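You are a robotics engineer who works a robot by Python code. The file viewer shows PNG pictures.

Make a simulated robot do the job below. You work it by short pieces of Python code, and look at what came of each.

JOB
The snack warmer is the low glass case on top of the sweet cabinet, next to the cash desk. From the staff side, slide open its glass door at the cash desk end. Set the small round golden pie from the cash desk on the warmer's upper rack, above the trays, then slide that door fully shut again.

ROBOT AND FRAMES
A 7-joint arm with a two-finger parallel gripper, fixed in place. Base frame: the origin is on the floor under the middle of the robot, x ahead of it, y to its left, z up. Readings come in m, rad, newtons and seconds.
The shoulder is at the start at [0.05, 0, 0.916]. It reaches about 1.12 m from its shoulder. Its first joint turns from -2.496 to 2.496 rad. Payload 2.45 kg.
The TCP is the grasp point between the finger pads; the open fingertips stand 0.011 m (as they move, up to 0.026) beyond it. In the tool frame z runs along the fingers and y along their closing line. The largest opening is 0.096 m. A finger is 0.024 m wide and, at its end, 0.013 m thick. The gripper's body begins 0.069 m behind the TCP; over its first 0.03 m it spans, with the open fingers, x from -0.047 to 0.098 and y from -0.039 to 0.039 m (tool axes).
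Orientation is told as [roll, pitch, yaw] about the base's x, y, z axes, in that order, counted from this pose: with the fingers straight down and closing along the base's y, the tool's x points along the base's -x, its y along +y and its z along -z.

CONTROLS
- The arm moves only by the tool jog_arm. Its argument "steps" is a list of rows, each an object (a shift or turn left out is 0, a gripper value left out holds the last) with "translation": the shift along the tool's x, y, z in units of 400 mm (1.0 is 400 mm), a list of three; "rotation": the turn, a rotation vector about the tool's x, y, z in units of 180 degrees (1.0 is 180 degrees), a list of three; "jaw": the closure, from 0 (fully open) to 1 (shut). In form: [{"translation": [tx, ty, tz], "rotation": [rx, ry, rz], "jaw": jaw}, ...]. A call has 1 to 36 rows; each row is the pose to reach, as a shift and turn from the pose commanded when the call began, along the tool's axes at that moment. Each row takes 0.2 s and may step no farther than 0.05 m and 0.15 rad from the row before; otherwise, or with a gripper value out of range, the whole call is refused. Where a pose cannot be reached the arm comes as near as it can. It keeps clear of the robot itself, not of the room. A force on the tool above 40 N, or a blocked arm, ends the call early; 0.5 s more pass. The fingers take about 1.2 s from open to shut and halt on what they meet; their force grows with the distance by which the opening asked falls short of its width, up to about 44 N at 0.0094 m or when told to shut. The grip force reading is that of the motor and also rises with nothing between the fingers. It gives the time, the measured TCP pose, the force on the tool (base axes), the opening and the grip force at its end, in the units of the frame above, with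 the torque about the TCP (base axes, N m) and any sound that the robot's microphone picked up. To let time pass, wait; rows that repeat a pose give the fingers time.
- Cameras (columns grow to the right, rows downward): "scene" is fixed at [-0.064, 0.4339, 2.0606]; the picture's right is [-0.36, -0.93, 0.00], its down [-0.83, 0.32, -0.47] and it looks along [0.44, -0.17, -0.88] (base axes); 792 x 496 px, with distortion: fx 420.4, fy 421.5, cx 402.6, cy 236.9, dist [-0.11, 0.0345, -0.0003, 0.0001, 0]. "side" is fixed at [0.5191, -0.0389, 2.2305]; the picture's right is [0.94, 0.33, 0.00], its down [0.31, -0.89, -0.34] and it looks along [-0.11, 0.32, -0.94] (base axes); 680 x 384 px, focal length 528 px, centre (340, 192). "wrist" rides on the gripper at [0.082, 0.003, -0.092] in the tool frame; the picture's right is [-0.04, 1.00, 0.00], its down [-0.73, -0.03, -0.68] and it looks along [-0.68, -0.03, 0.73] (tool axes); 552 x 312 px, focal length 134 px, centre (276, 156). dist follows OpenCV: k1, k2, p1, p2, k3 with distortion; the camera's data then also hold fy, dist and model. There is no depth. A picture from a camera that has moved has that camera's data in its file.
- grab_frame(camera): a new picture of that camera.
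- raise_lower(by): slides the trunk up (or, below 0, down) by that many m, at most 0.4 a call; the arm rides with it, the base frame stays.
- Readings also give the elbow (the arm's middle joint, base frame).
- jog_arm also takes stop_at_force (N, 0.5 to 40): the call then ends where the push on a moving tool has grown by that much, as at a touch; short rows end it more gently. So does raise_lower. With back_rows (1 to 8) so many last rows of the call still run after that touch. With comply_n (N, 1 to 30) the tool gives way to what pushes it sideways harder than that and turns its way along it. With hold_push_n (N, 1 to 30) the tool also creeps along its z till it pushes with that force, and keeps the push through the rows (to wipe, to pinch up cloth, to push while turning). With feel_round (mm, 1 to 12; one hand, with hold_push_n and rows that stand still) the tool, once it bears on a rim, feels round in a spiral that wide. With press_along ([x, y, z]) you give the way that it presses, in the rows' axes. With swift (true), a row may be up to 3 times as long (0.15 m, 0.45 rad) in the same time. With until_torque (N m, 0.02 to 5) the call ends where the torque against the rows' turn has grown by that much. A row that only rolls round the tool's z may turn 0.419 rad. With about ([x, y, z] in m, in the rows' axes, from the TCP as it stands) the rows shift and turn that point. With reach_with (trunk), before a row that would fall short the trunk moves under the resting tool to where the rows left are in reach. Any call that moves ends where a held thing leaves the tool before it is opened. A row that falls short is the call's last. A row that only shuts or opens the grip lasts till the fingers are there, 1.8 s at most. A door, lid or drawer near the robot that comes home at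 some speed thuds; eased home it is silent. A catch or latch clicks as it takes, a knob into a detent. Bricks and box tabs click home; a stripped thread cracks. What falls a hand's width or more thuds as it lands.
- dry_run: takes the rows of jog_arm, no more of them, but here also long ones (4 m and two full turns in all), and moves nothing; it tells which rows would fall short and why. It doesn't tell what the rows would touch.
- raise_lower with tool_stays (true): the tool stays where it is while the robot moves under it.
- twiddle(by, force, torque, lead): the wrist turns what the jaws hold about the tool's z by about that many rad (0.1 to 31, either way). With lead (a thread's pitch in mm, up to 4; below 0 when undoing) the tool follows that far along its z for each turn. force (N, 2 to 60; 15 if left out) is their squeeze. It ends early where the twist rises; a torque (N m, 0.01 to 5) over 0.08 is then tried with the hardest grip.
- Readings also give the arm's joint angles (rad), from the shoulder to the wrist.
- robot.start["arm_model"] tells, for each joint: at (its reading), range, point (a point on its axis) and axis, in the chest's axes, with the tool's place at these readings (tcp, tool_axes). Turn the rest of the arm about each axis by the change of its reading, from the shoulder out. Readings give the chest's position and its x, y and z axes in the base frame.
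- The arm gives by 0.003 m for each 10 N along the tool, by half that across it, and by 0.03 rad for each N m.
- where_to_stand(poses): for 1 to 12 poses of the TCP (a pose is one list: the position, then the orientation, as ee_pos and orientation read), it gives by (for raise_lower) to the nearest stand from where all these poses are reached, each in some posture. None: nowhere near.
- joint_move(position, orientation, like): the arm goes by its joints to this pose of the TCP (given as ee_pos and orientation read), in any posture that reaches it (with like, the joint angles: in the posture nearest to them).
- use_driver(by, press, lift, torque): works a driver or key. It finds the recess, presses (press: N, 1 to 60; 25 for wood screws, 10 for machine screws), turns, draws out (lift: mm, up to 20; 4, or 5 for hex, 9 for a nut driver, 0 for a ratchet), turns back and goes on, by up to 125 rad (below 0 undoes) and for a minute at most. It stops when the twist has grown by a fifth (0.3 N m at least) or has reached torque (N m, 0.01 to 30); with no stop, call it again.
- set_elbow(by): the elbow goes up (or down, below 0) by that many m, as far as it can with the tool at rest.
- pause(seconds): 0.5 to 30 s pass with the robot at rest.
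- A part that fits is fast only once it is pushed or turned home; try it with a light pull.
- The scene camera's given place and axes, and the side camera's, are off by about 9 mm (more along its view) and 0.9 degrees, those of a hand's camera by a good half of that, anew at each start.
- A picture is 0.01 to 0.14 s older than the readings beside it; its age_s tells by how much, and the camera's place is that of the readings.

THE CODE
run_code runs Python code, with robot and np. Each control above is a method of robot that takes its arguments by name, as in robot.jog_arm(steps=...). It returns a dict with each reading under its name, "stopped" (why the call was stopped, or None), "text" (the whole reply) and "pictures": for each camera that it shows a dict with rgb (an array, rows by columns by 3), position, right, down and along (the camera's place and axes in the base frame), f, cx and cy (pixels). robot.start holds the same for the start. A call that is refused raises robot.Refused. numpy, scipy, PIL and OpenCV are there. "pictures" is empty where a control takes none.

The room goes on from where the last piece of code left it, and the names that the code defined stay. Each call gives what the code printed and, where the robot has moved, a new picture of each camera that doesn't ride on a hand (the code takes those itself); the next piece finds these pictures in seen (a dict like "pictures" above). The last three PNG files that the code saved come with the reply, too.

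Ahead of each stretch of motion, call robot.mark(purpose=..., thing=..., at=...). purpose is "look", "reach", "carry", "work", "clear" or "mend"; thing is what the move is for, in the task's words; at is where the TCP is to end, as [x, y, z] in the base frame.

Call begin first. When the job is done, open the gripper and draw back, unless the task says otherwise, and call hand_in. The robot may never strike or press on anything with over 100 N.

Request:
begin()

```text
The code runs in /workdir/runs/start0.
t: 0.0
ee_pos: [0.4836, -0.1875, 1.1415]
orientation: [-0.001, 0.001, 0.001]
force: [-0.1, 0.0, -0.4]
moment: [-0.04, 0.01, 0.04]
grip_width: 0.0959
grasp_force: 0.1
joint angles: [0.628, 0.094, -0.159, 0.319, 0.304, 0.524, -0.538]
elbow: [0.2881, -0.0691, 1.4513]
trunk travel left (down, up): [-0.576, 0.064]
chest position: [0.0007, 0.0, 1.0002]
chest axes: [[1.0, 0.0, 0.0], [0.0, 1.0, 0.0], [0.0, 0.0, 1.0]]
at 0 s; pictures: scene, side
```

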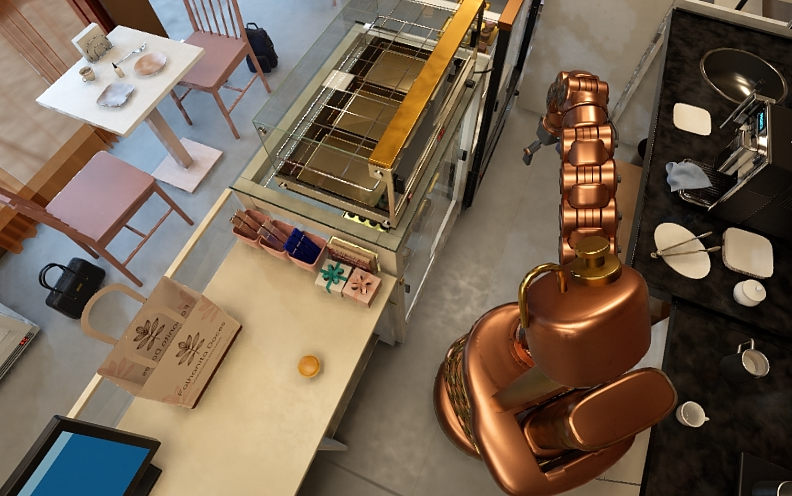

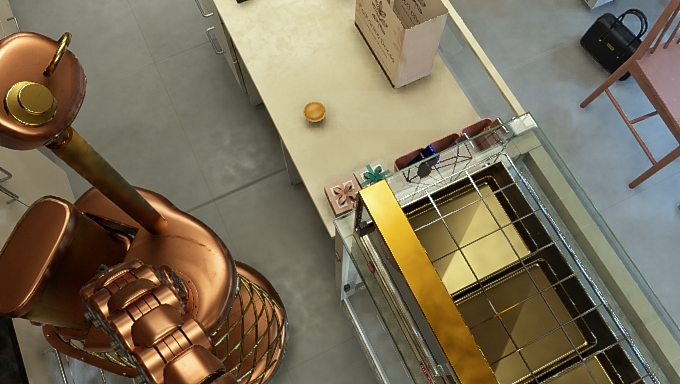

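```python
import numpy as np, cv2
from PIL import Image
s=robot.start
print(s.keys())
print(s['text'])
print(s['arm_model'])
for k,p in s['pictures'].items():
    print(k,{a:b for a,b in p.items() if a!='rgb'})
w=robot.grab_frame(camera='wrist')
print(w.keys()); 
p=w['pictures']['wrist']; print({a:b for a,b in p.items() if a!='rgb'})
def save(name,rgb,box=None,sc=2):
    im=Image.fromarray(np.asarray(rgb).astype(np.uint8))
    if box: im=im.crop(box)
    im=im.resize((int(im.width*sc),int(im.height*sc)),Image.BICUBIC); im.save(name)
save('a.png',s['pictures']['scene']['rgb'],(220,0,540,320),4)
save('b.png',s['pictures']['side']['rgb'],(290,84,680,384),3.5)
save('c.png',p['rgb'],None,2.5)
```

```text
dict_keys(['stopped', 'text', 't', 'ee_pos', 'orientation', 'force', 'moment', 'grip_width', 'grasp_force', 'joint angles', 'elbow', 'trunk travel left (down, up)', 'chest position', 'chest axes', 'pictures', 'arm_model'])
t: 0.0
ee_pos: [0.4836, -0.1875, 1.1415]
orientation: [-0.001, 0.001, 0.001]
force: [-0.1, 0.0, -0.4]
moment: [-0.04, 0.01, 0.04]
grip_width: 0.0959
grasp_force: 0.1
joint angles: [0.628, 0.094, -0.159, 0.319, 0.304, 0.524, -0.538]
elbow: [0.2881, -0.0691, 1.4513]
trunk travel left (down, up): [-0.576, 0.064]
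chest position: [0.0007, 0.0, 1.0002]
chest axes: [[1.0, 0.0, 0.0], [0.0, 1.0, 0.0], [0.0, 0.0, 1.0]]
{'at': [0.62832, 0.09407, -0.15848, 0.31905, 0.30421, 0.5229, -0.53774], 'range': [[-2.46091, 2.46091], [-0.41888, 0.64577], [-0.62832, 0.62832], [-0.29671, 0.64577], [-2.86234, 2.86234], [-0.68068, 0.68068], [-3.00197, 3.00197]], 'point': [[0.05, 0.0, -0.0849], [0.0658, -0.0116, 0.1379], [0.1035, -0.0253, 0.271], [0.2893, -0.0709, 0.4491], [0.3491, -0.1066, 0.449], [0.4839, -0.187, 0.3536], [0.4839, -0.187, 0.2936]], 'axis': [[0.0, 0.0, -1.0], [1.7636, 2.4269, 0.0001], [1.5539, -1.1291, -0.5573], [1.9531, 3.2789, -1.1977], [0.8589, -0.5122, -0.0017], [1.5366, 2.5766, 0.0001], [0.0002, 0.0, -1.0]], 'slides': [False, False, False, False, False, False, False], 'tcp': [0.484, -0.187, 0.142], 'tool_axes': [[-1.0, -0.0001, -0.0002], [-0.0001, 1.0, 0.0], [0.0002, 0.0, -1.0]]}
scene {'position': array([-0.064 ,  0.4339,  2.0606]), 'right': array([-0.3569, -0.9342,  0.    ]), 'down': array([-0.826 ,  0.3156, -0.4671]), 'along': array([ 0.4363, -0.1667, -0.8842]), 'f': 420.4, 'cx': 402.6, 'cy': 236.9, 'fy': 421.5, 'dist': array([-1.10e-01,  3.45e-02, -3.00e-04,  1.00e-04,  0.00e+00]), 'model': 'radial', 'age_s': 0.099}
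wrist {'position': array([ 0.4006, -0.1826,  1.2342]), 'right': array([ 3.970e-02,  9.992e-01, -6.000e-04]), 'down': array([ 0.7331, -0.0287,  0.6796]), 'along': array([ 0.679 , -0.0274, -0.7336]), 'f': 134.2, 'cx': 276.0, 'cy': 156.0, 'age_s': 0.031}
side {'position': array([ 0.5191, -0.0389,  2.2305]), 'right': array([0.9448, 0.3276, 0.    ]), 'down': array([ 0.308 , -0.8883, -0.3406]), 'along': array([-0.1116,  0.3218, -0.9402]), 'f': 527.5, 'cx': 340.0, 'cy': 192.0, 'age_s': 0.043}
dict_keys(['stopped', 'text', 'taken', 'pictures'])
{'position': array([ 0.4006, -0.1826,  1.2342]), 'right': array([ 3.970e-02,  9.992e-01, -6.000e-04]), 'down': array([ 0.7331, -0.0287,  0.6796]), 'along': array([ 0.679 , -0.0274, -0.7336]), 'f': 134.2, 'cx': 276.0, 'cy': 156.0, 'age_s': 0.031}
at 0 s; pictures: a.png, b.png, c.png
```

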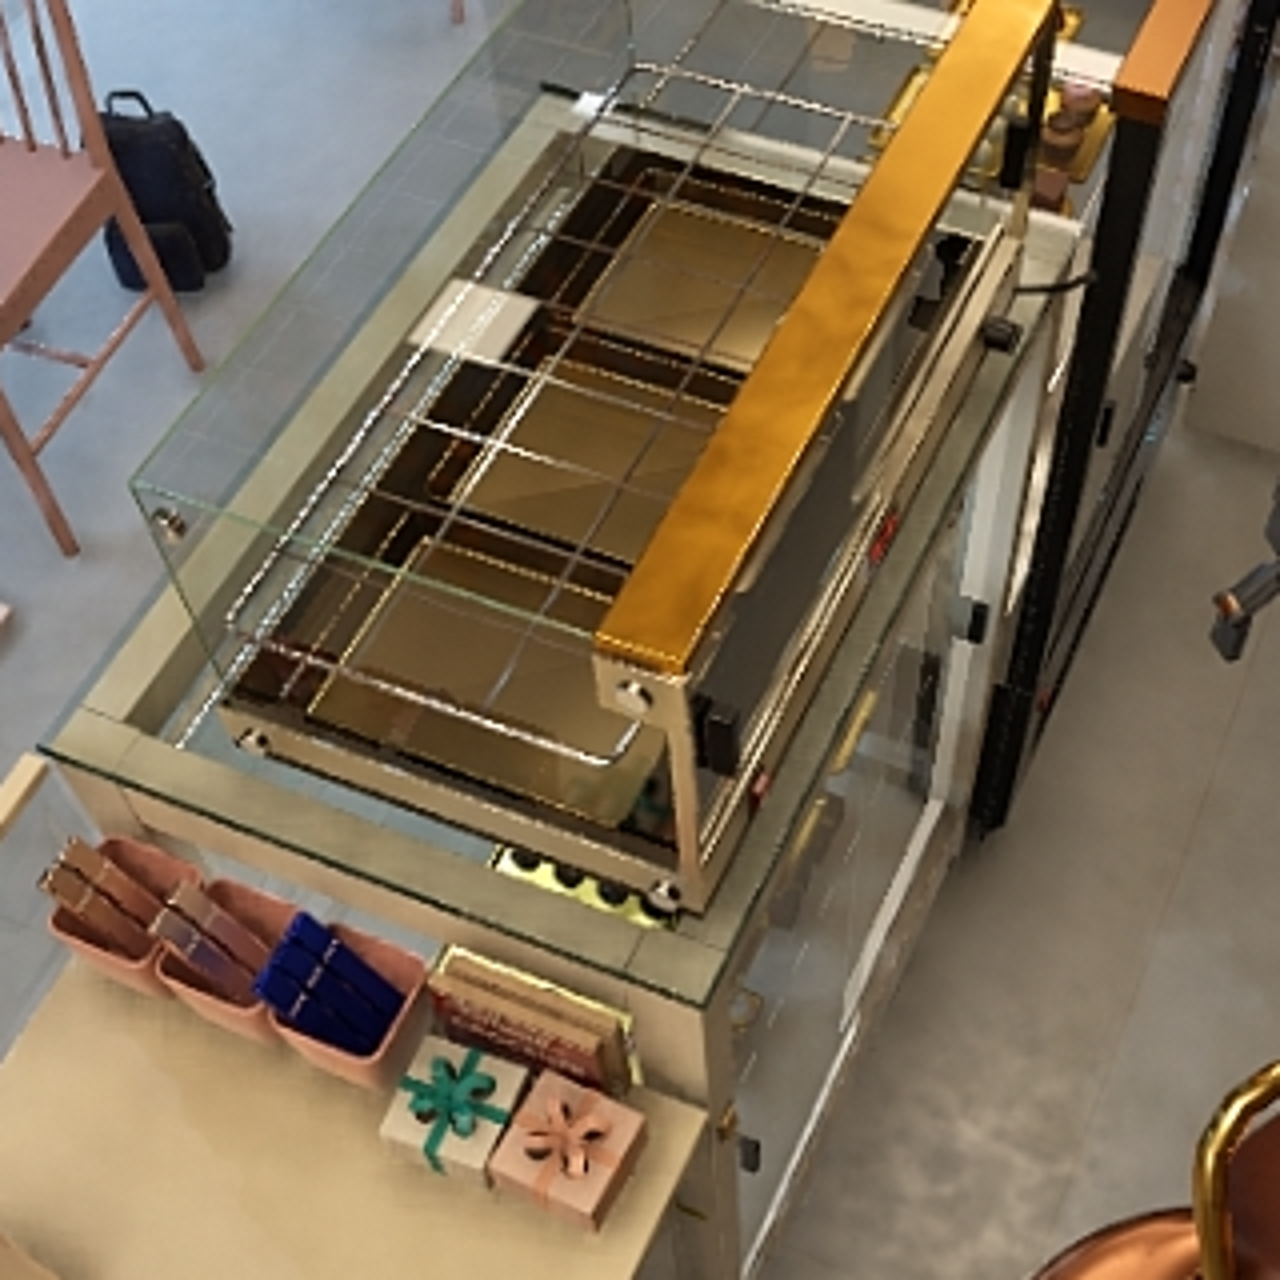

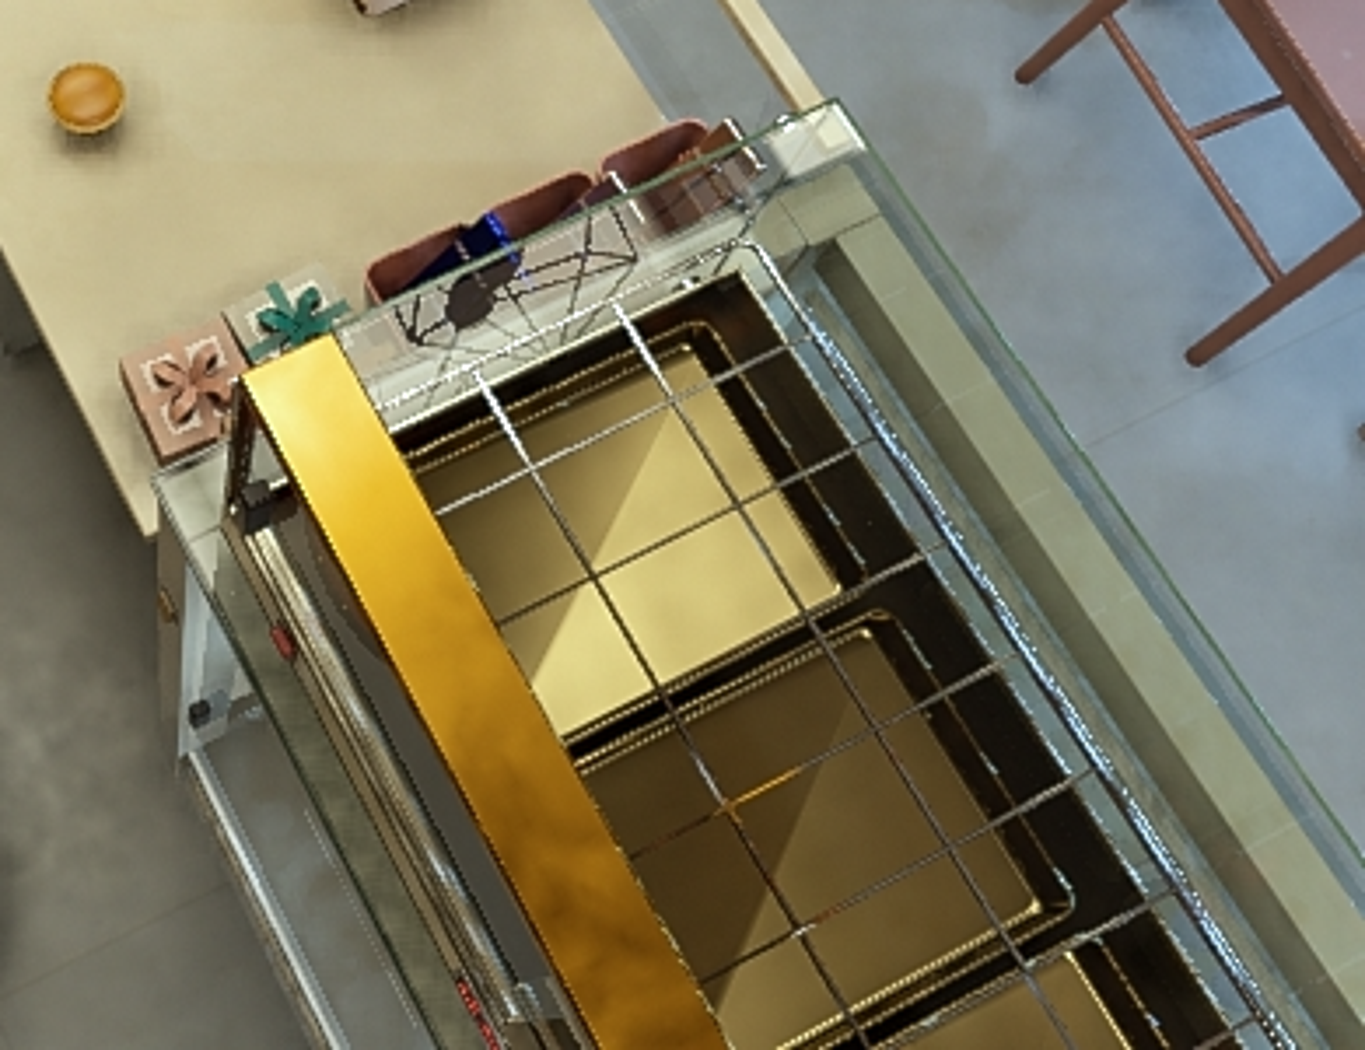

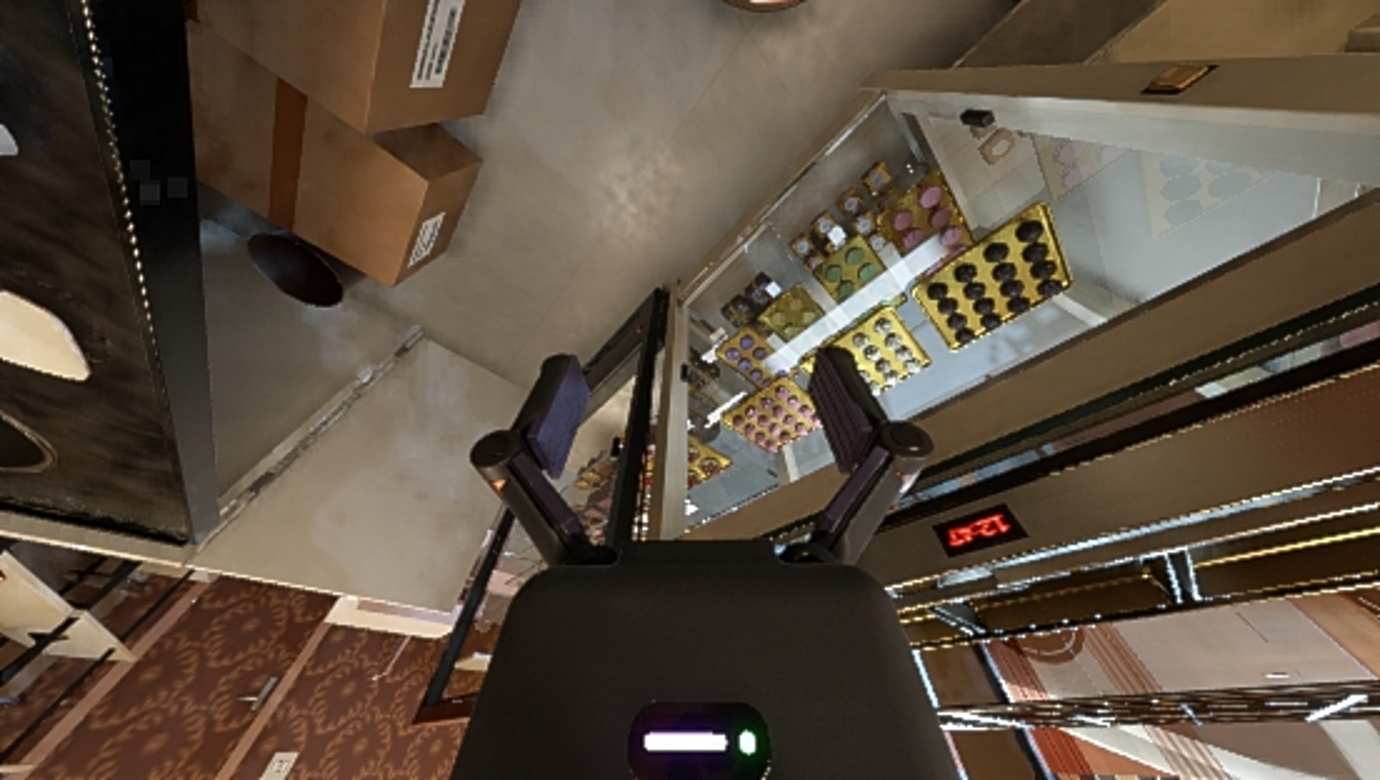

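```python
from scipy.spatial.transform import Rotation as Rot
def avg(cam,n=8):
    ps=[robot.grab_frame(camera=cam)['pictures'][cam] for _ in range(n)]
    p=dict(ps[-1]); p['rgb']=np.mean([q['rgb'].astype(float) for q in ps],0); return p
SC=avg('scene'); SD=avg('side'); W0=avg('wrist')
def ray(p,u,v):
    if 'dist' in p:
        K=np.array([[p['f'],0,p['cx']],[0,p['fy'],p['cy']],[0,0,1]])
        x,y=cv2.undistortPointsIter(np.array([[[u,v]]],float),K,np.array(p['dist'],float),None,None,(3,50,1e-9))[0,0]
    else: x,y=(u-p['cx'])/p['f'],(v-p['cy'])/p['f']
    d=x*np.array(p['right'])+y*np.array(p['down'])+np.array(p['along']); return np.array(p['position']),d/np.linalg.norm(d)
def proj(p,X):
    X=np.atleast_2d(X)-p['position']; c=np.stack([X@p['right'],X@p['down'],X@p['along']],1)
    K=np.array([[p['f'],0,p['cx']],[0,p.get('fy',p['f']),p['cy']],[0,0,1]])
    return cv2.projectPoints(c,np.zeros(3),np.zeros(3),K,np.array(p.get('dist',np.zeros(5)),float))[0][:,0]
def tri(*obs):
    A=np.zeros((3,3));b=np.zeros(3);R=[]
    for p,u,v in obs:
        o,d=ray(p,u,v);M=np.eye(3)-np.outer(d,d);A+=M;b+=M@o;R.append((o,M))
    X=np.linalg.solve(A,b); return X,[round(float(np.linalg.norm(M@(X-o))),4) for o,M in R]
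def onz(p,u,v,z):
    o,d=ray(p,u,v); return o+d*(z-o[2])/d[2]
np.set_printoptions(precision=4,suppress=True)
A=lambda x,y:(SC,220+x/4-.5,y/4-.5)
B=lambda x,y:(SD,290+x/3.5-.5,84+y/3.5-.5)
print('pie',tri((SC,309,365),B(86,96)))
print('gold near staff',tri(A(683,672),B(243,376)))
print('gold near cust',tri(A(597,634),B(331,335)))
print('glass top corner',tri(A(133,485),B(836,99)))
print('cab corner',tri(A(706,1006),B(155,478)))
print('rack corner',tri(A(230,625),B(748,240)))
print('red sw',tri(A(760,790),B(283,642)))
print('display',tri(A(882,538),B(478,1015)), tri(A(882,538),B(478,1015),(W0,980/2.5,530/2.5)))
print('handle',tri(A(718,712),B(262,500)))
save('a.png',SC['rgb'],(355,130,445,240),11)
save('b.png',SD['rgb'],(330,170,430,290),10)
save('c.png',np.hstack([SC['rgb'][345:385,289:329],SD['rgb'][92:132,295:335]]),None,16)
```

```text
pie (array([0.2212, 0.5912, 0.9552]), [0.0056, 0.0056])
gold near staff (array([0.4449, 0.2697, 1.3592]), [0.0028, 0.0028])
gold near cust (array([0.4806, 0.3039, 1.3638]), [0.0022, 0.0022])
glass top corner (array([0.6914, 0.5187, 1.3557]), [0.007, 0.007])
cab corner (array([0.3894, 0.2827, 1.0811]), [0.0037, 0.0037])
rack corner (array([0.6895, 0.4967, 1.2201]), [0.0063, 0.0063])
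red sw (array([0.5031, 0.1993, 1.1262]), [0.0016, 0.0016])
display (array([0.6748, 0.0343, 1.1243]), [0.0005, 0.0005]) (array([0.6753, 0.0348, 1.1173]), [0.0047, 0.0005, 0.005])
handle (array([0.4713, 0.2385, 1.2731]), [0.0003, 0.0003])
at 0 s; pictures: a.png, b.png, c.png
```

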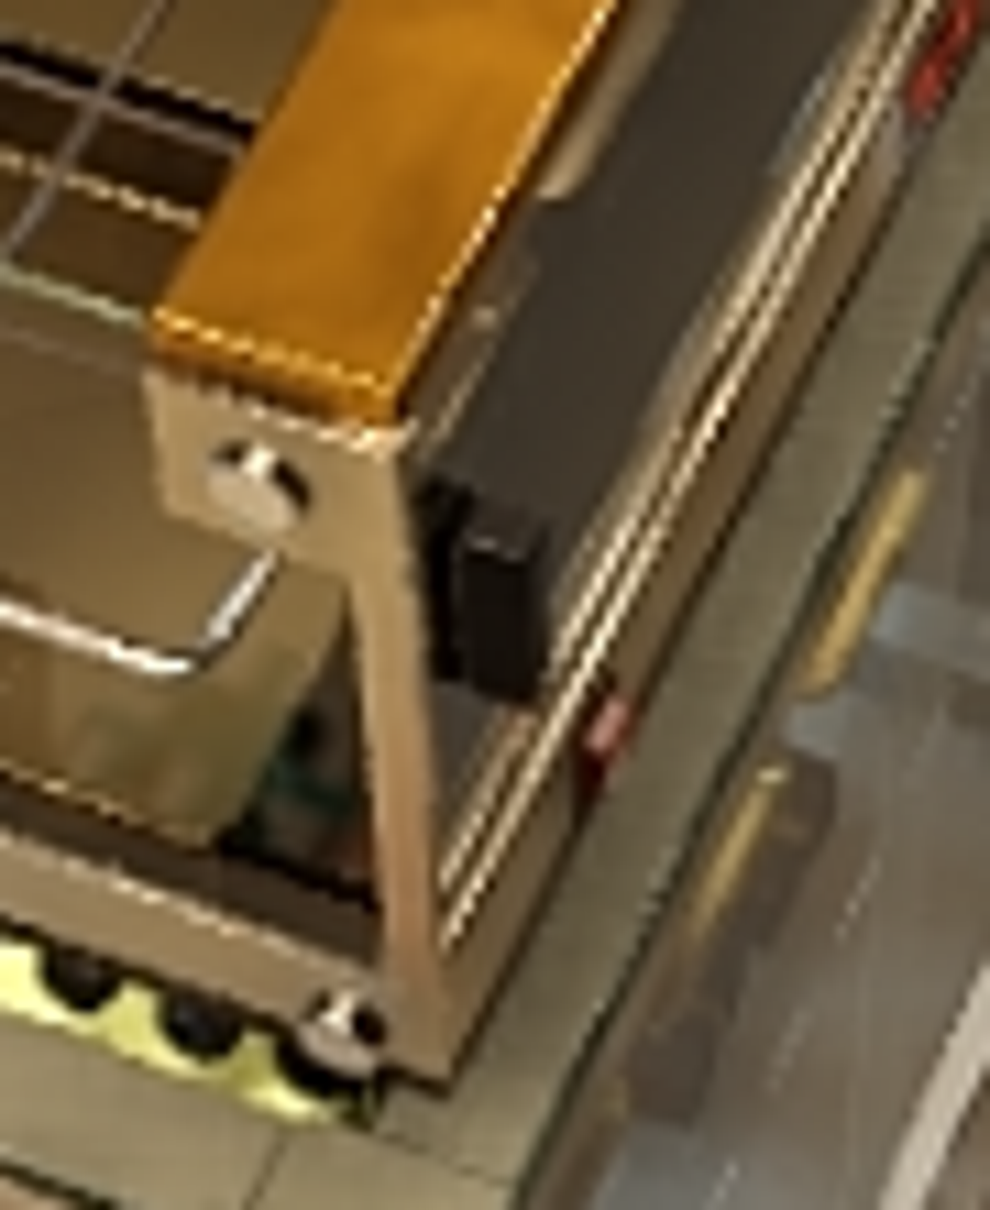

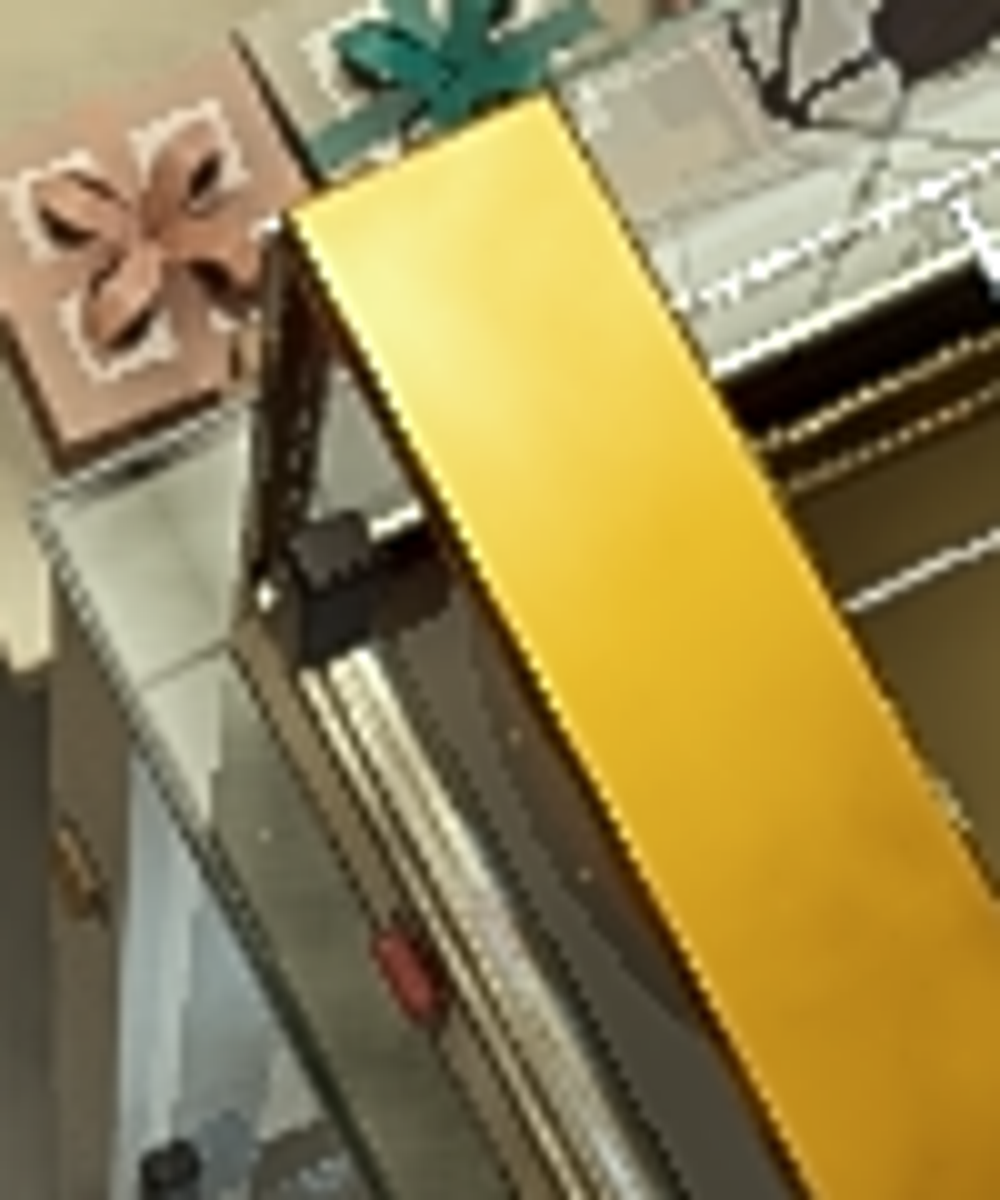

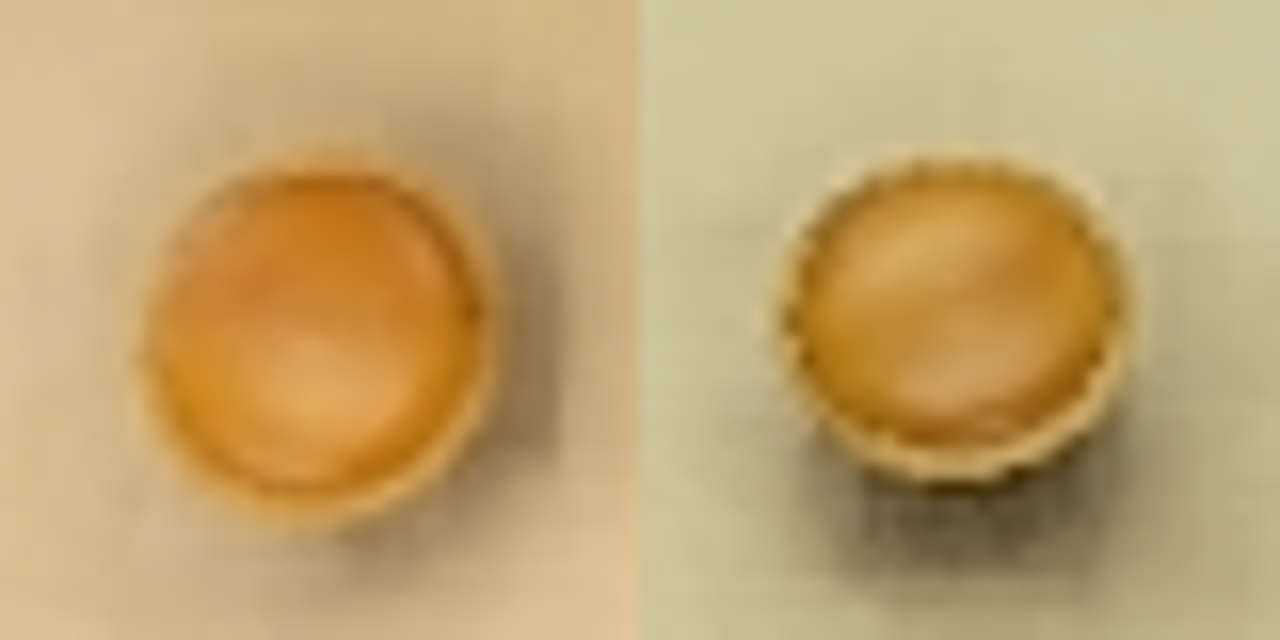

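```python
A2=lambda x,y:(SC,355+x/11-.5,130+y/11-.5)
B2=lambda x,y:(SD,330+x/10-.5,170+y/10-.5)
print('handle top',tri(A2(505,522),B2(330,548)))
print('gold',tri(A2(388,388),B2(288,213)),tri(A2(155,317),B2(545,90)))
print('base corner',tri(A2(450,1075),B2(228,640)))
for f,(a,b) in [(A,((683,672),(1055,0))),(A,((597,634),(972,0))),(B,((243,376),(592,1048))),(B,((331,335),(722,1048)))]:
    P=onz(*f(*a),1.36);Q=onz(*f(*b),1.36);d=Q-P;print(P,Q,np.degrees(np.arctan2(d[1],d[0])))
for f,(a,b) in [(A,((683,672),(133,485))),(B,((243,376),(836,99)))]:
    P=onz(*f(*a),1.36);Q=onz(*f(*b),1.36);d=Q-P;print(P,Q,np.degrees(np.arctan2(d[1],d[0])))
th=np.radians(-44.5);U=np.array([np.cos(th),np.sin(th),0]);V=np.array([-np.sin(th),np.cos(th),0]);Z=np.array([0,0,1.]);O=np.array([0.445,0.27,0])
def Wp(u,v,z): return O+u*U+v*V+z*Z
def uvz(X): X=np.array(X)-O; return np.array([X@U,X@V,X[2]])
def rect(p,o,e1,e2,r1,r2,res=0.001,grid=0.05):
    a=np.arange(r1[0],r1[1],res);b=np.arange(r2[1],r2[0],-res)
    aa,bb=np.meshgrid(a,b);X=o+aa.reshape(-1,1)*e1+bb.reshape(-1,1)*e2
    c=(X-p['position']);c=np.stack([c@p['right'],c@p['down'],c@p['along']],1)
    x=c[:,0]/c[:,2];y=c[:,1]/c[:,2]
    if 'dist' in p:
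        k1,k2,p1,p2,k3=p['dist'];r=x*x+y*y;g=1+k1*r+k2*r*r
        x,y=x*g+2*p1*x*y+p2*(r+2*x*x),y*g+p1*(r+2*y*y)+2*p2*x*y
    mu=(x*p['f']+p['cx']);mv=(y*p.get('fy',p['f'])+p['cy']);mu[c[:,2]<=0]=-10
    im=cv2.remap(np.asarray(p['rgb']).astype(np.float32),mu.reshape(aa.shape).astype(np.float32),mv.reshape(aa.shape).astype(np.float32),cv2.INTER_CUBIC).clip(0,255).astype(np.uint8)
    for t in np.arange(np.ceil(r1[0]/grid)*grid,r1[1],grid):
        i=int(round((t-r1[0])/res));cv2.line(im,(i,0),(i,10),(0,255,255));cv2.putText(im,'%.2f'%t,(i-15,22),0,0.4,(0,255,255))
    for t in np.arange(np.ceil(r2[0]/grid)*grid,r2[1],grid):
        i=int(round((r2[1]-t)/res));cv2.line(im,(0,i),(10,i),(0,255,255));cv2.putText(im,'%.2f'%t,(12,i+4),0,0.4,(0,255,255))
    return im
save('a.png',np.vstack([rect(p,Wp(0,0,1.22),U,V,(-.1,.8),(-.1,.4),0.0007) for p in (SC,SD)]),None,1)
save('b.png',np.vstack([rect(p,Wp(0,0,0),U,Z,(-.1,.8),(1.05,1.4),0.0007) for p in (SC,SD,W0)]),None,1)
```

```text
handle top (array([0.4666, 0.2378, 1.2816]), [0.0013, 0.0013])
gold (array([0.4454, 0.2686, 1.3663]), [0.001, 0.001]) (array([0.4799, 0.3047, 1.3641]), [0.0025, 0.0025])
base corner (array([0.4421, 0.2621, 1.1043]), [0.0015, 0.0015])
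[0.4423 0.2678 1.36  ] [ 0.9081 -0.1818  1.36  ] -43.990441975347274
[0.4818 0.3015 1.36  ] [ 0.9275 -0.1259  1.36  ] -43.806286536359764
[0.4465 0.2718 1.36  ] [0.6929 0.0216 1.36  ] -45.43547250333755
[0.4816 0.3074 1.36  ] [0.7474 0.0405 1.36  ] -45.11381792293491
[0.4423 0.2678 1.36  ] [0.6797 0.5129 1.36  ] 45.902480748344104
[0.4465 0.2718 1.36  ] [0.6944 0.5234 1.36  ] 45.421168056755164
at 0 s; pictures: a.png, b.png
```

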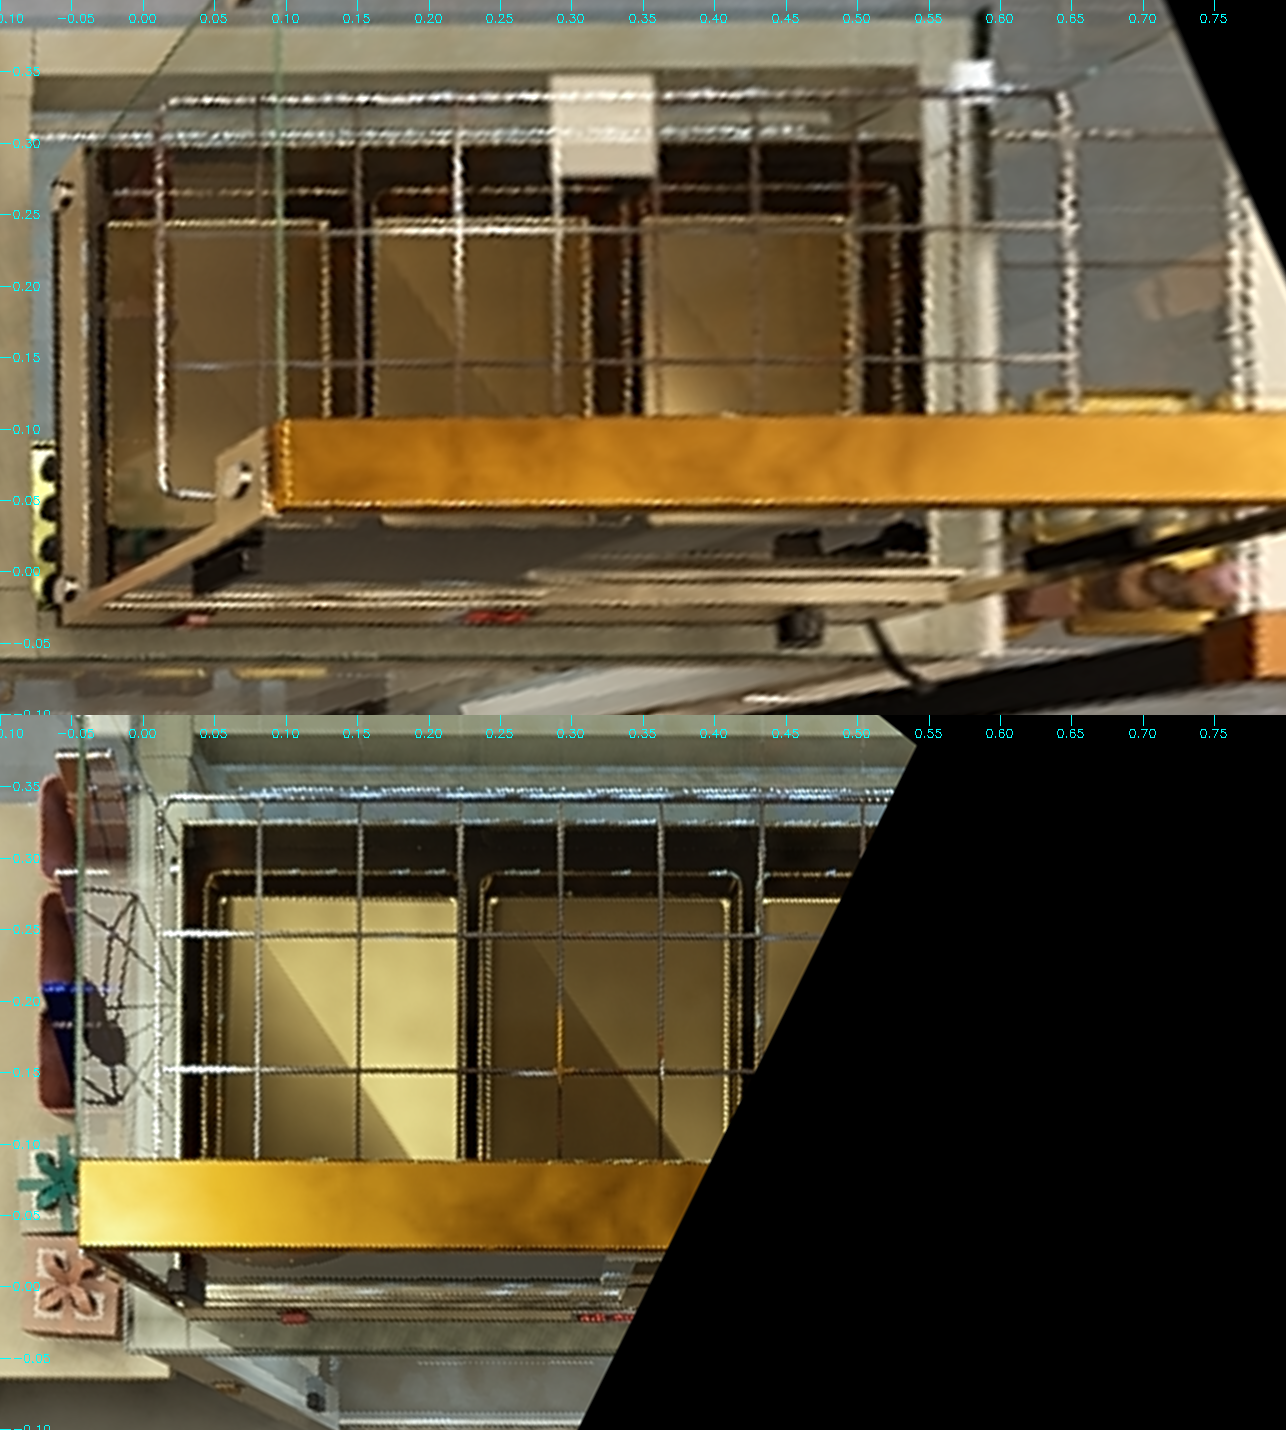

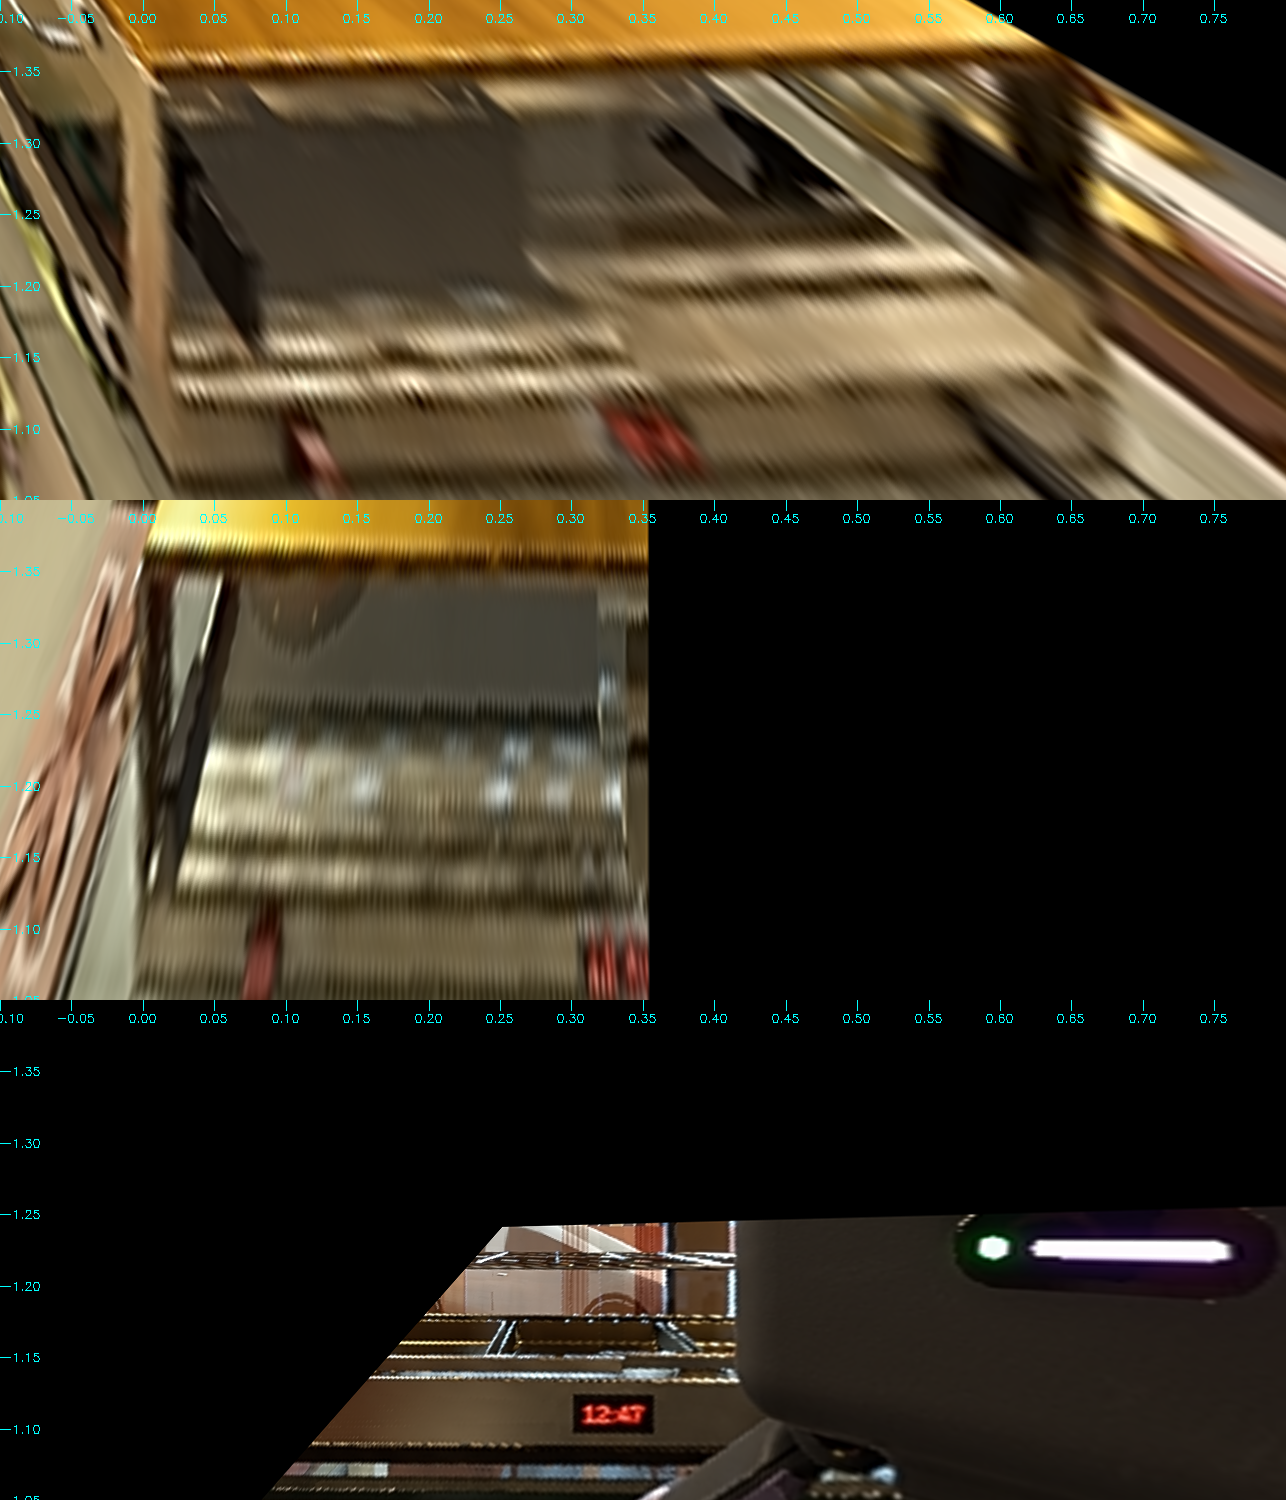

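```python
print('pie',tri((SC,289+318/16-.5,345+335/16-.5),(SD,295+(957-640)/16-.5,92+312/16-.5)))
PIE=tri((SC,289+318/16-.5,345+335/16-.5),(SD,295+(957-640)/16-.5,92+312/16-.5))[0]; print(uvz(PIE))
X=tri(A(706,1108),B(147,537));print('desk corner',X,uvz(X[0]))
save('a.png',np.vstack([rect(p,Wp(0,0,0.925),U,V,(-.8,.1),(-.15,.35),0.0008) for p in (SC,SD)]),None,1)
save('b.png',SC['rgb'],(505,60,635,200),8)
R0=np.diag([-1.,1,-1])
def ori(R): return Rot.from_matrix(R@R0.T).as_euler('xyz')
def mat(o): return Rot.from_euler('xyz',o).as_matrix()@R0
def toolR(pitch,yaw=0,camup=False):
    a=np.radians(pitch);h=Rot.from_euler('z',yaw,degrees=True).apply(V)
    z=h*np.cos(a)-Z*np.sin(a);x=-(Z*np.cos(a)+h*np.sin(a))
    if camup:x=-x
    return np.stack([x,np.cross(z,x),z],1)
def pose(P,R): return [float(t) for t in list(P)+list(ori(R))]
print(uvz([0.4666,0.2378,1.2816]))
for cu in (False,True):
  for pt in (0,15,30):
    L={'pre':pose(Wp(.04,-.1,1.25),toolR(pt,0,cu)),'h':pose(Wp(.04,-.01,1.25),toolR(pt,0,cu)),'ho':pose(Wp(.3,-.01,1.25),toolR(pt,0,cu)),'pie':pose(PIE,toolR(pt,0,cu)),'front':pose(Wp(.15,-.08,1.27),toolR(pt,0,cu)),'rack':pose(Wp(.15,.14,1.24),toolR(pt,0,cu))}
    print(cu,pt,{k:robot.where_to_stand(poses=[v]).get('by') for k,v in L.items()},robot.where_to_stand(poses=list(L.values()))['text'])
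```

```text
pie (array([0.2213, 0.5932, 0.9518]), [0.0053, 0.0053])
[-0.3861  0.0737  0.9518]
desk corner (array([0.3828, 0.2849, 0.9238]), [0.0011, 0.0011]) [-0.0548 -0.0329  0.9238]
[ 0.038  -0.0078  1.2816]
code4:19: UserWarning: Gimbal lock detected. Setting third angle to zero since it is not possible to uniquely determine all angles.
  L={'pre':pose(Wp(.04,-.1,1.25),toolR(pt,0,cu)),'h':pose(Wp(.04,-.01,1.25),toolR(pt,0,cu)),'ho':pose(Wp(.3,-.01,1.25),toolR(pt,0,cu)),'pie':pose(PIE,toolR(pt,0,cu)),'front':pose(Wp(.15,-.08,1.27),toolR(pt,0,cu)),'rack':pose(Wp(.15,.14,1.24),toolR(pt,0,cu))}
False 0 {'pre': -0.3, 'h': -0.1, 'ho': 0.0, 'pie': 0.0, 'front': 0.0, 'rack': 0.0} by: -0.3
False 15 {'pre': -0.1, 'h': 0.0, 'ho': 0.0, 'pie': 0.0, 'front': 0.0, 'rack': 0.0} by: -0.2
False 30 {'pre': 0.0, 'h': 0.0, 'ho': 0.0, 'pie': 0.0, 'front': 0.0, 'rack': 0.0} by: 0.0
True 0 {'pre': -0.3, 'h': -0.1, 'ho': 0.0, 'pie': 0.0, 'front': 0.0, 'rack': 0.0} by: -0.3
True 15 {'pre': -0.1, 'h': 0.0, 'ho': 0.0, 'pie': 0.0, 'front': 0.0, 'rack': 0.0} by: -0.1
True 30 {'pre': 0.0, 'h': 0.0, 'ho': 0.0, 'pie': 0.0, 'front': 0.0, 'rack': 0.0} by: 0.0
at 0 s; pictures: scene, side, a.png, b.png
```

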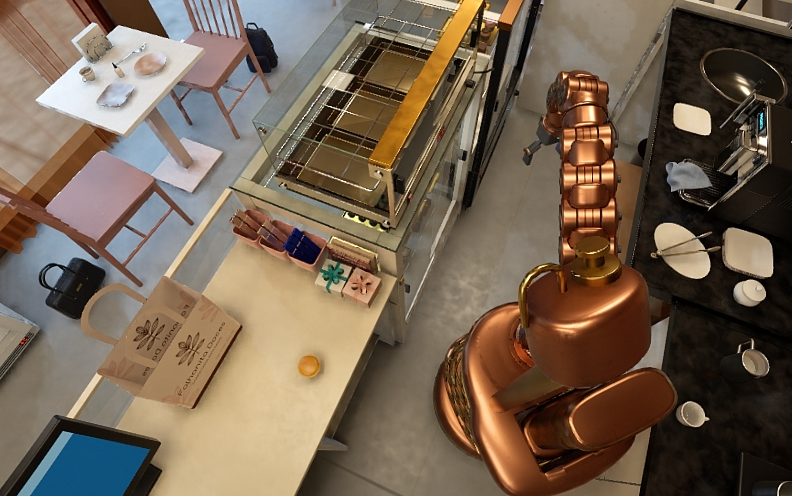

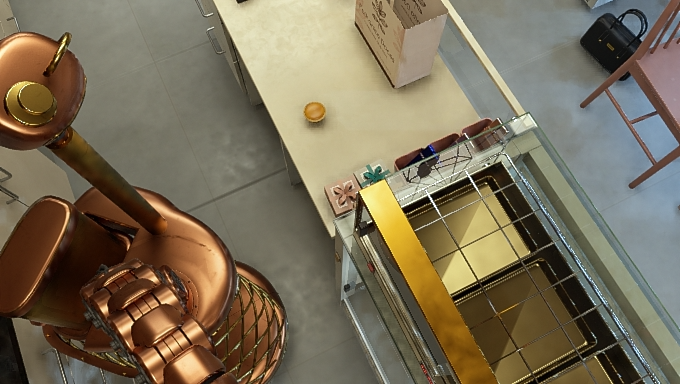

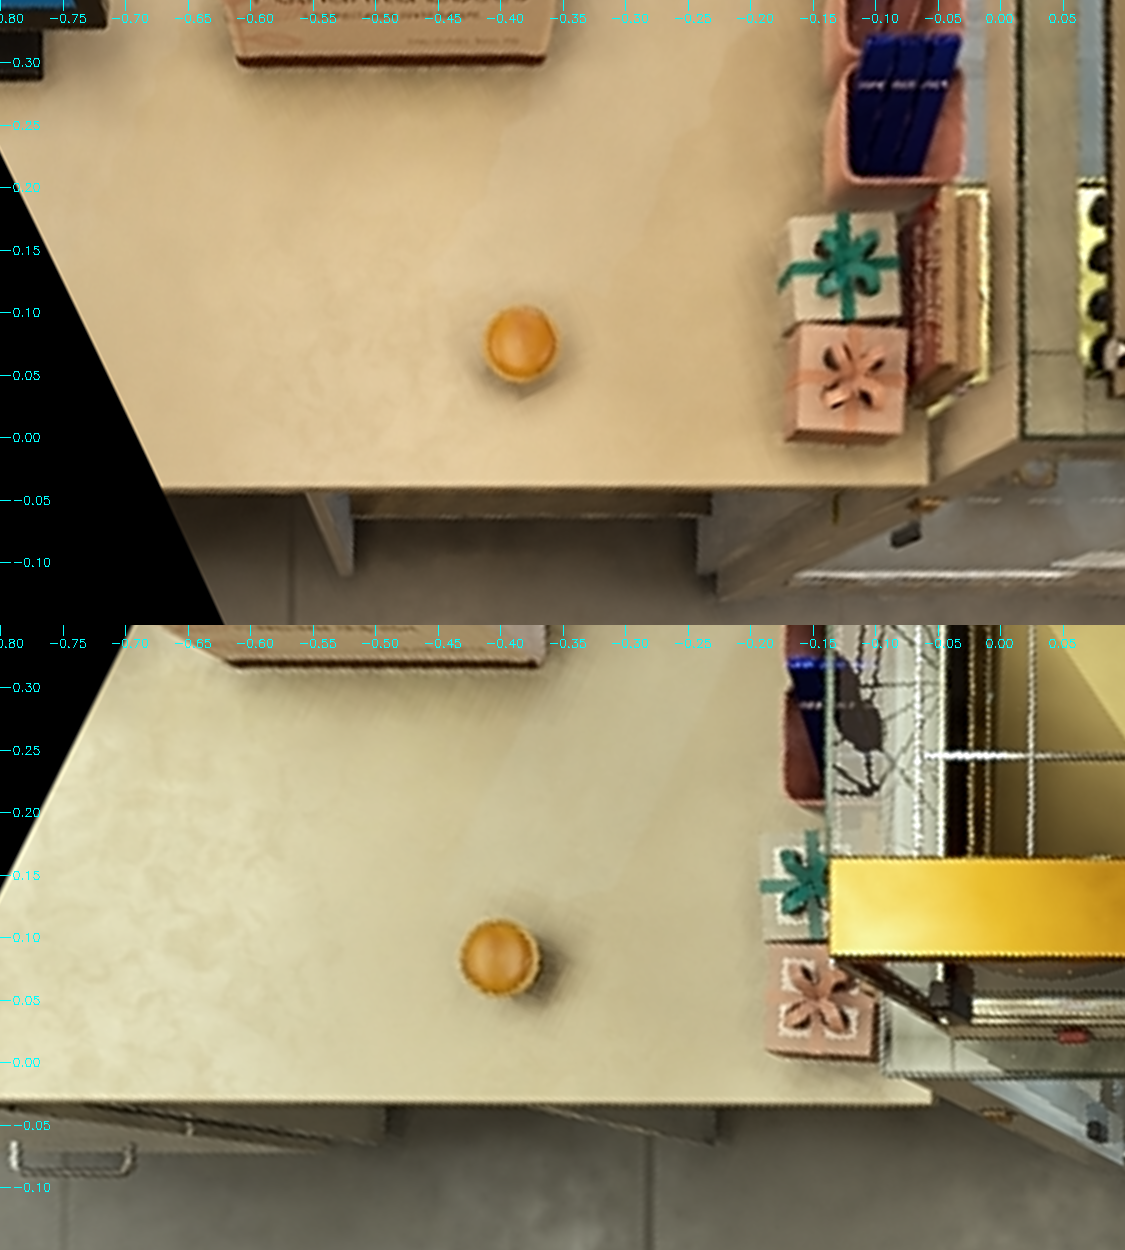

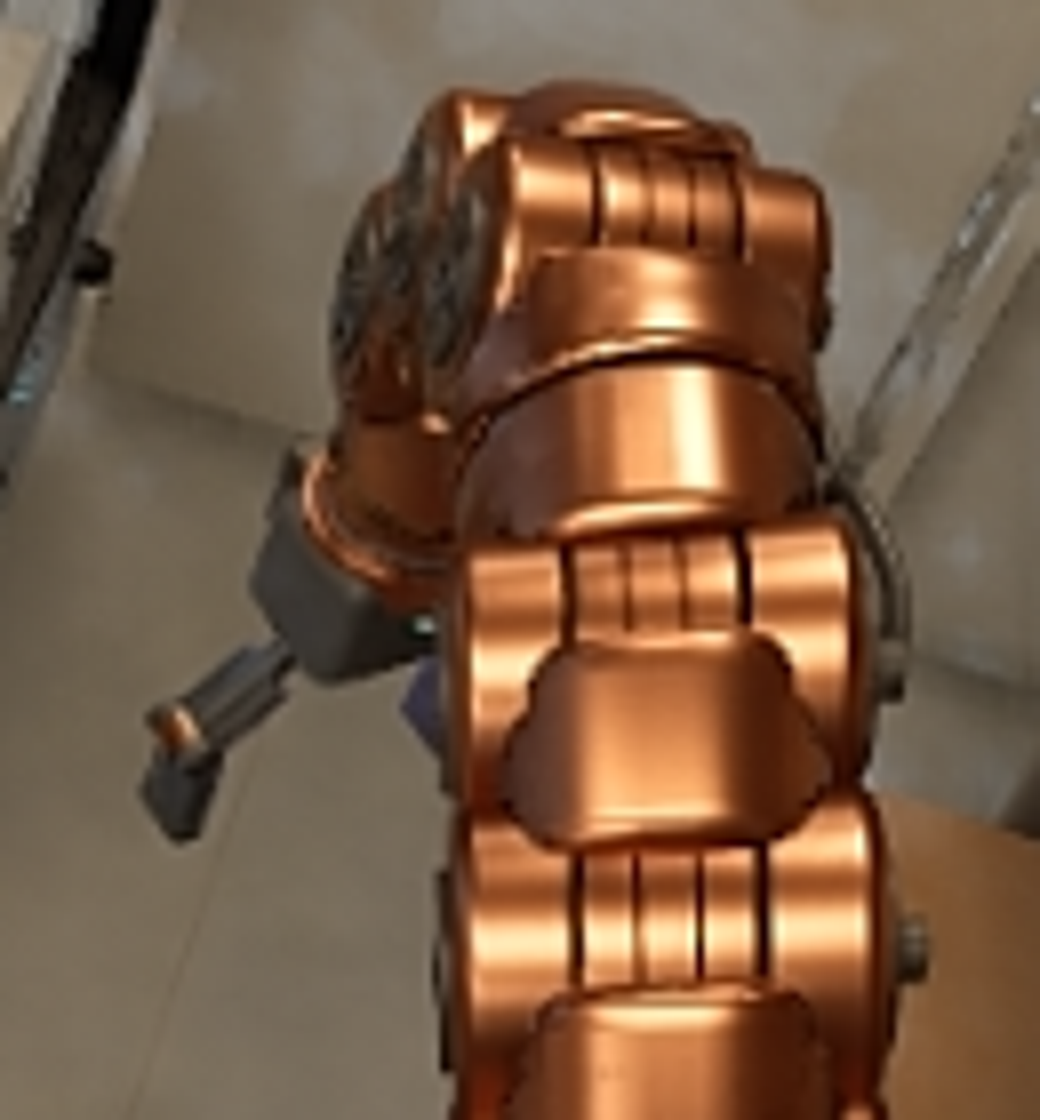

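```python
from scipy.optimize import least_squares
from scipy.spatial.transform import Slerp
AM=robot.start['arm_model'];RG=np.array(AM['range']);S=0.0697
def rx(a):c,s=np.cos(a),np.sin(a);return np.array([[1,0,0],[0,c,-s],[0,s,c]])
def ry(a):c,s=np.cos(a),np.sin(a);return np.array([[c,0,s],[0,1,0],[-s,0,c]])
def rz(a):c,s=np.cos(a),np.sin(a);return np.array([[c,-s,0],[s,c,0],[0,0,1]])
def fk(q,zc=1.0):
    p=np.array([0.05,0,zc]);R=rz(-q[0]);pts=[p]
    for M,L in [(ry(q[1]),S)]*3+[(rx(q[2]),S)]*2+[(ry(q[3]),S)]*4+[(rz(q[4]),0.0617)]+[(ry(q[5]),S)]*2+[(ry(q[5]),0.06),(rz(q[6]),0.1516)]:
        R=R@M;p=p+R[:,2]*L;pts.append(p)
    return p,R,np.array(pts)
p,R,pts=fk(AM['at'],0);print(p,R);print(pts[[2,4,8,9,12,13]])
def ik(P,Rt,q0,zc=1.0,w=0.003):
    mid=RG.mean(1);hw=(RG[:,1]-RG[:,0])/2
    def f(q):
        p,R,_=fk(q,zc);return np.r_[p-P,0.3*Rot.from_matrix(R@Rt.T).as_rotvec(),w*((q-mid)/hw)**3]
    r=least_squares(f,np.clip(q0,RG[:,0]+1e-4,RG[:,1]-1e-4),bounds=(RG[:,0],RG[:,1]));return r.x,np.linalg.norm(r.fun[:6])
```

```text
[ 0.484  -0.1869  0.1421] [[-1.     -0.      0.0006]
 [-0.      1.     -0.0001]
 [-0.0006 -0.0001 -1.    ]]
[[ 0.0658 -0.0115  0.1379]
 [ 0.1035 -0.0253  0.2709]
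 [ 0.2892 -0.0708  0.4491]
 [ 0.3491 -0.1065  0.449 ]
 [ 0.4838 -0.1868  0.3537]
 [ 0.4839 -0.1869  0.2937]]
at 0 s; pictures: none, as the robot has not moved
```

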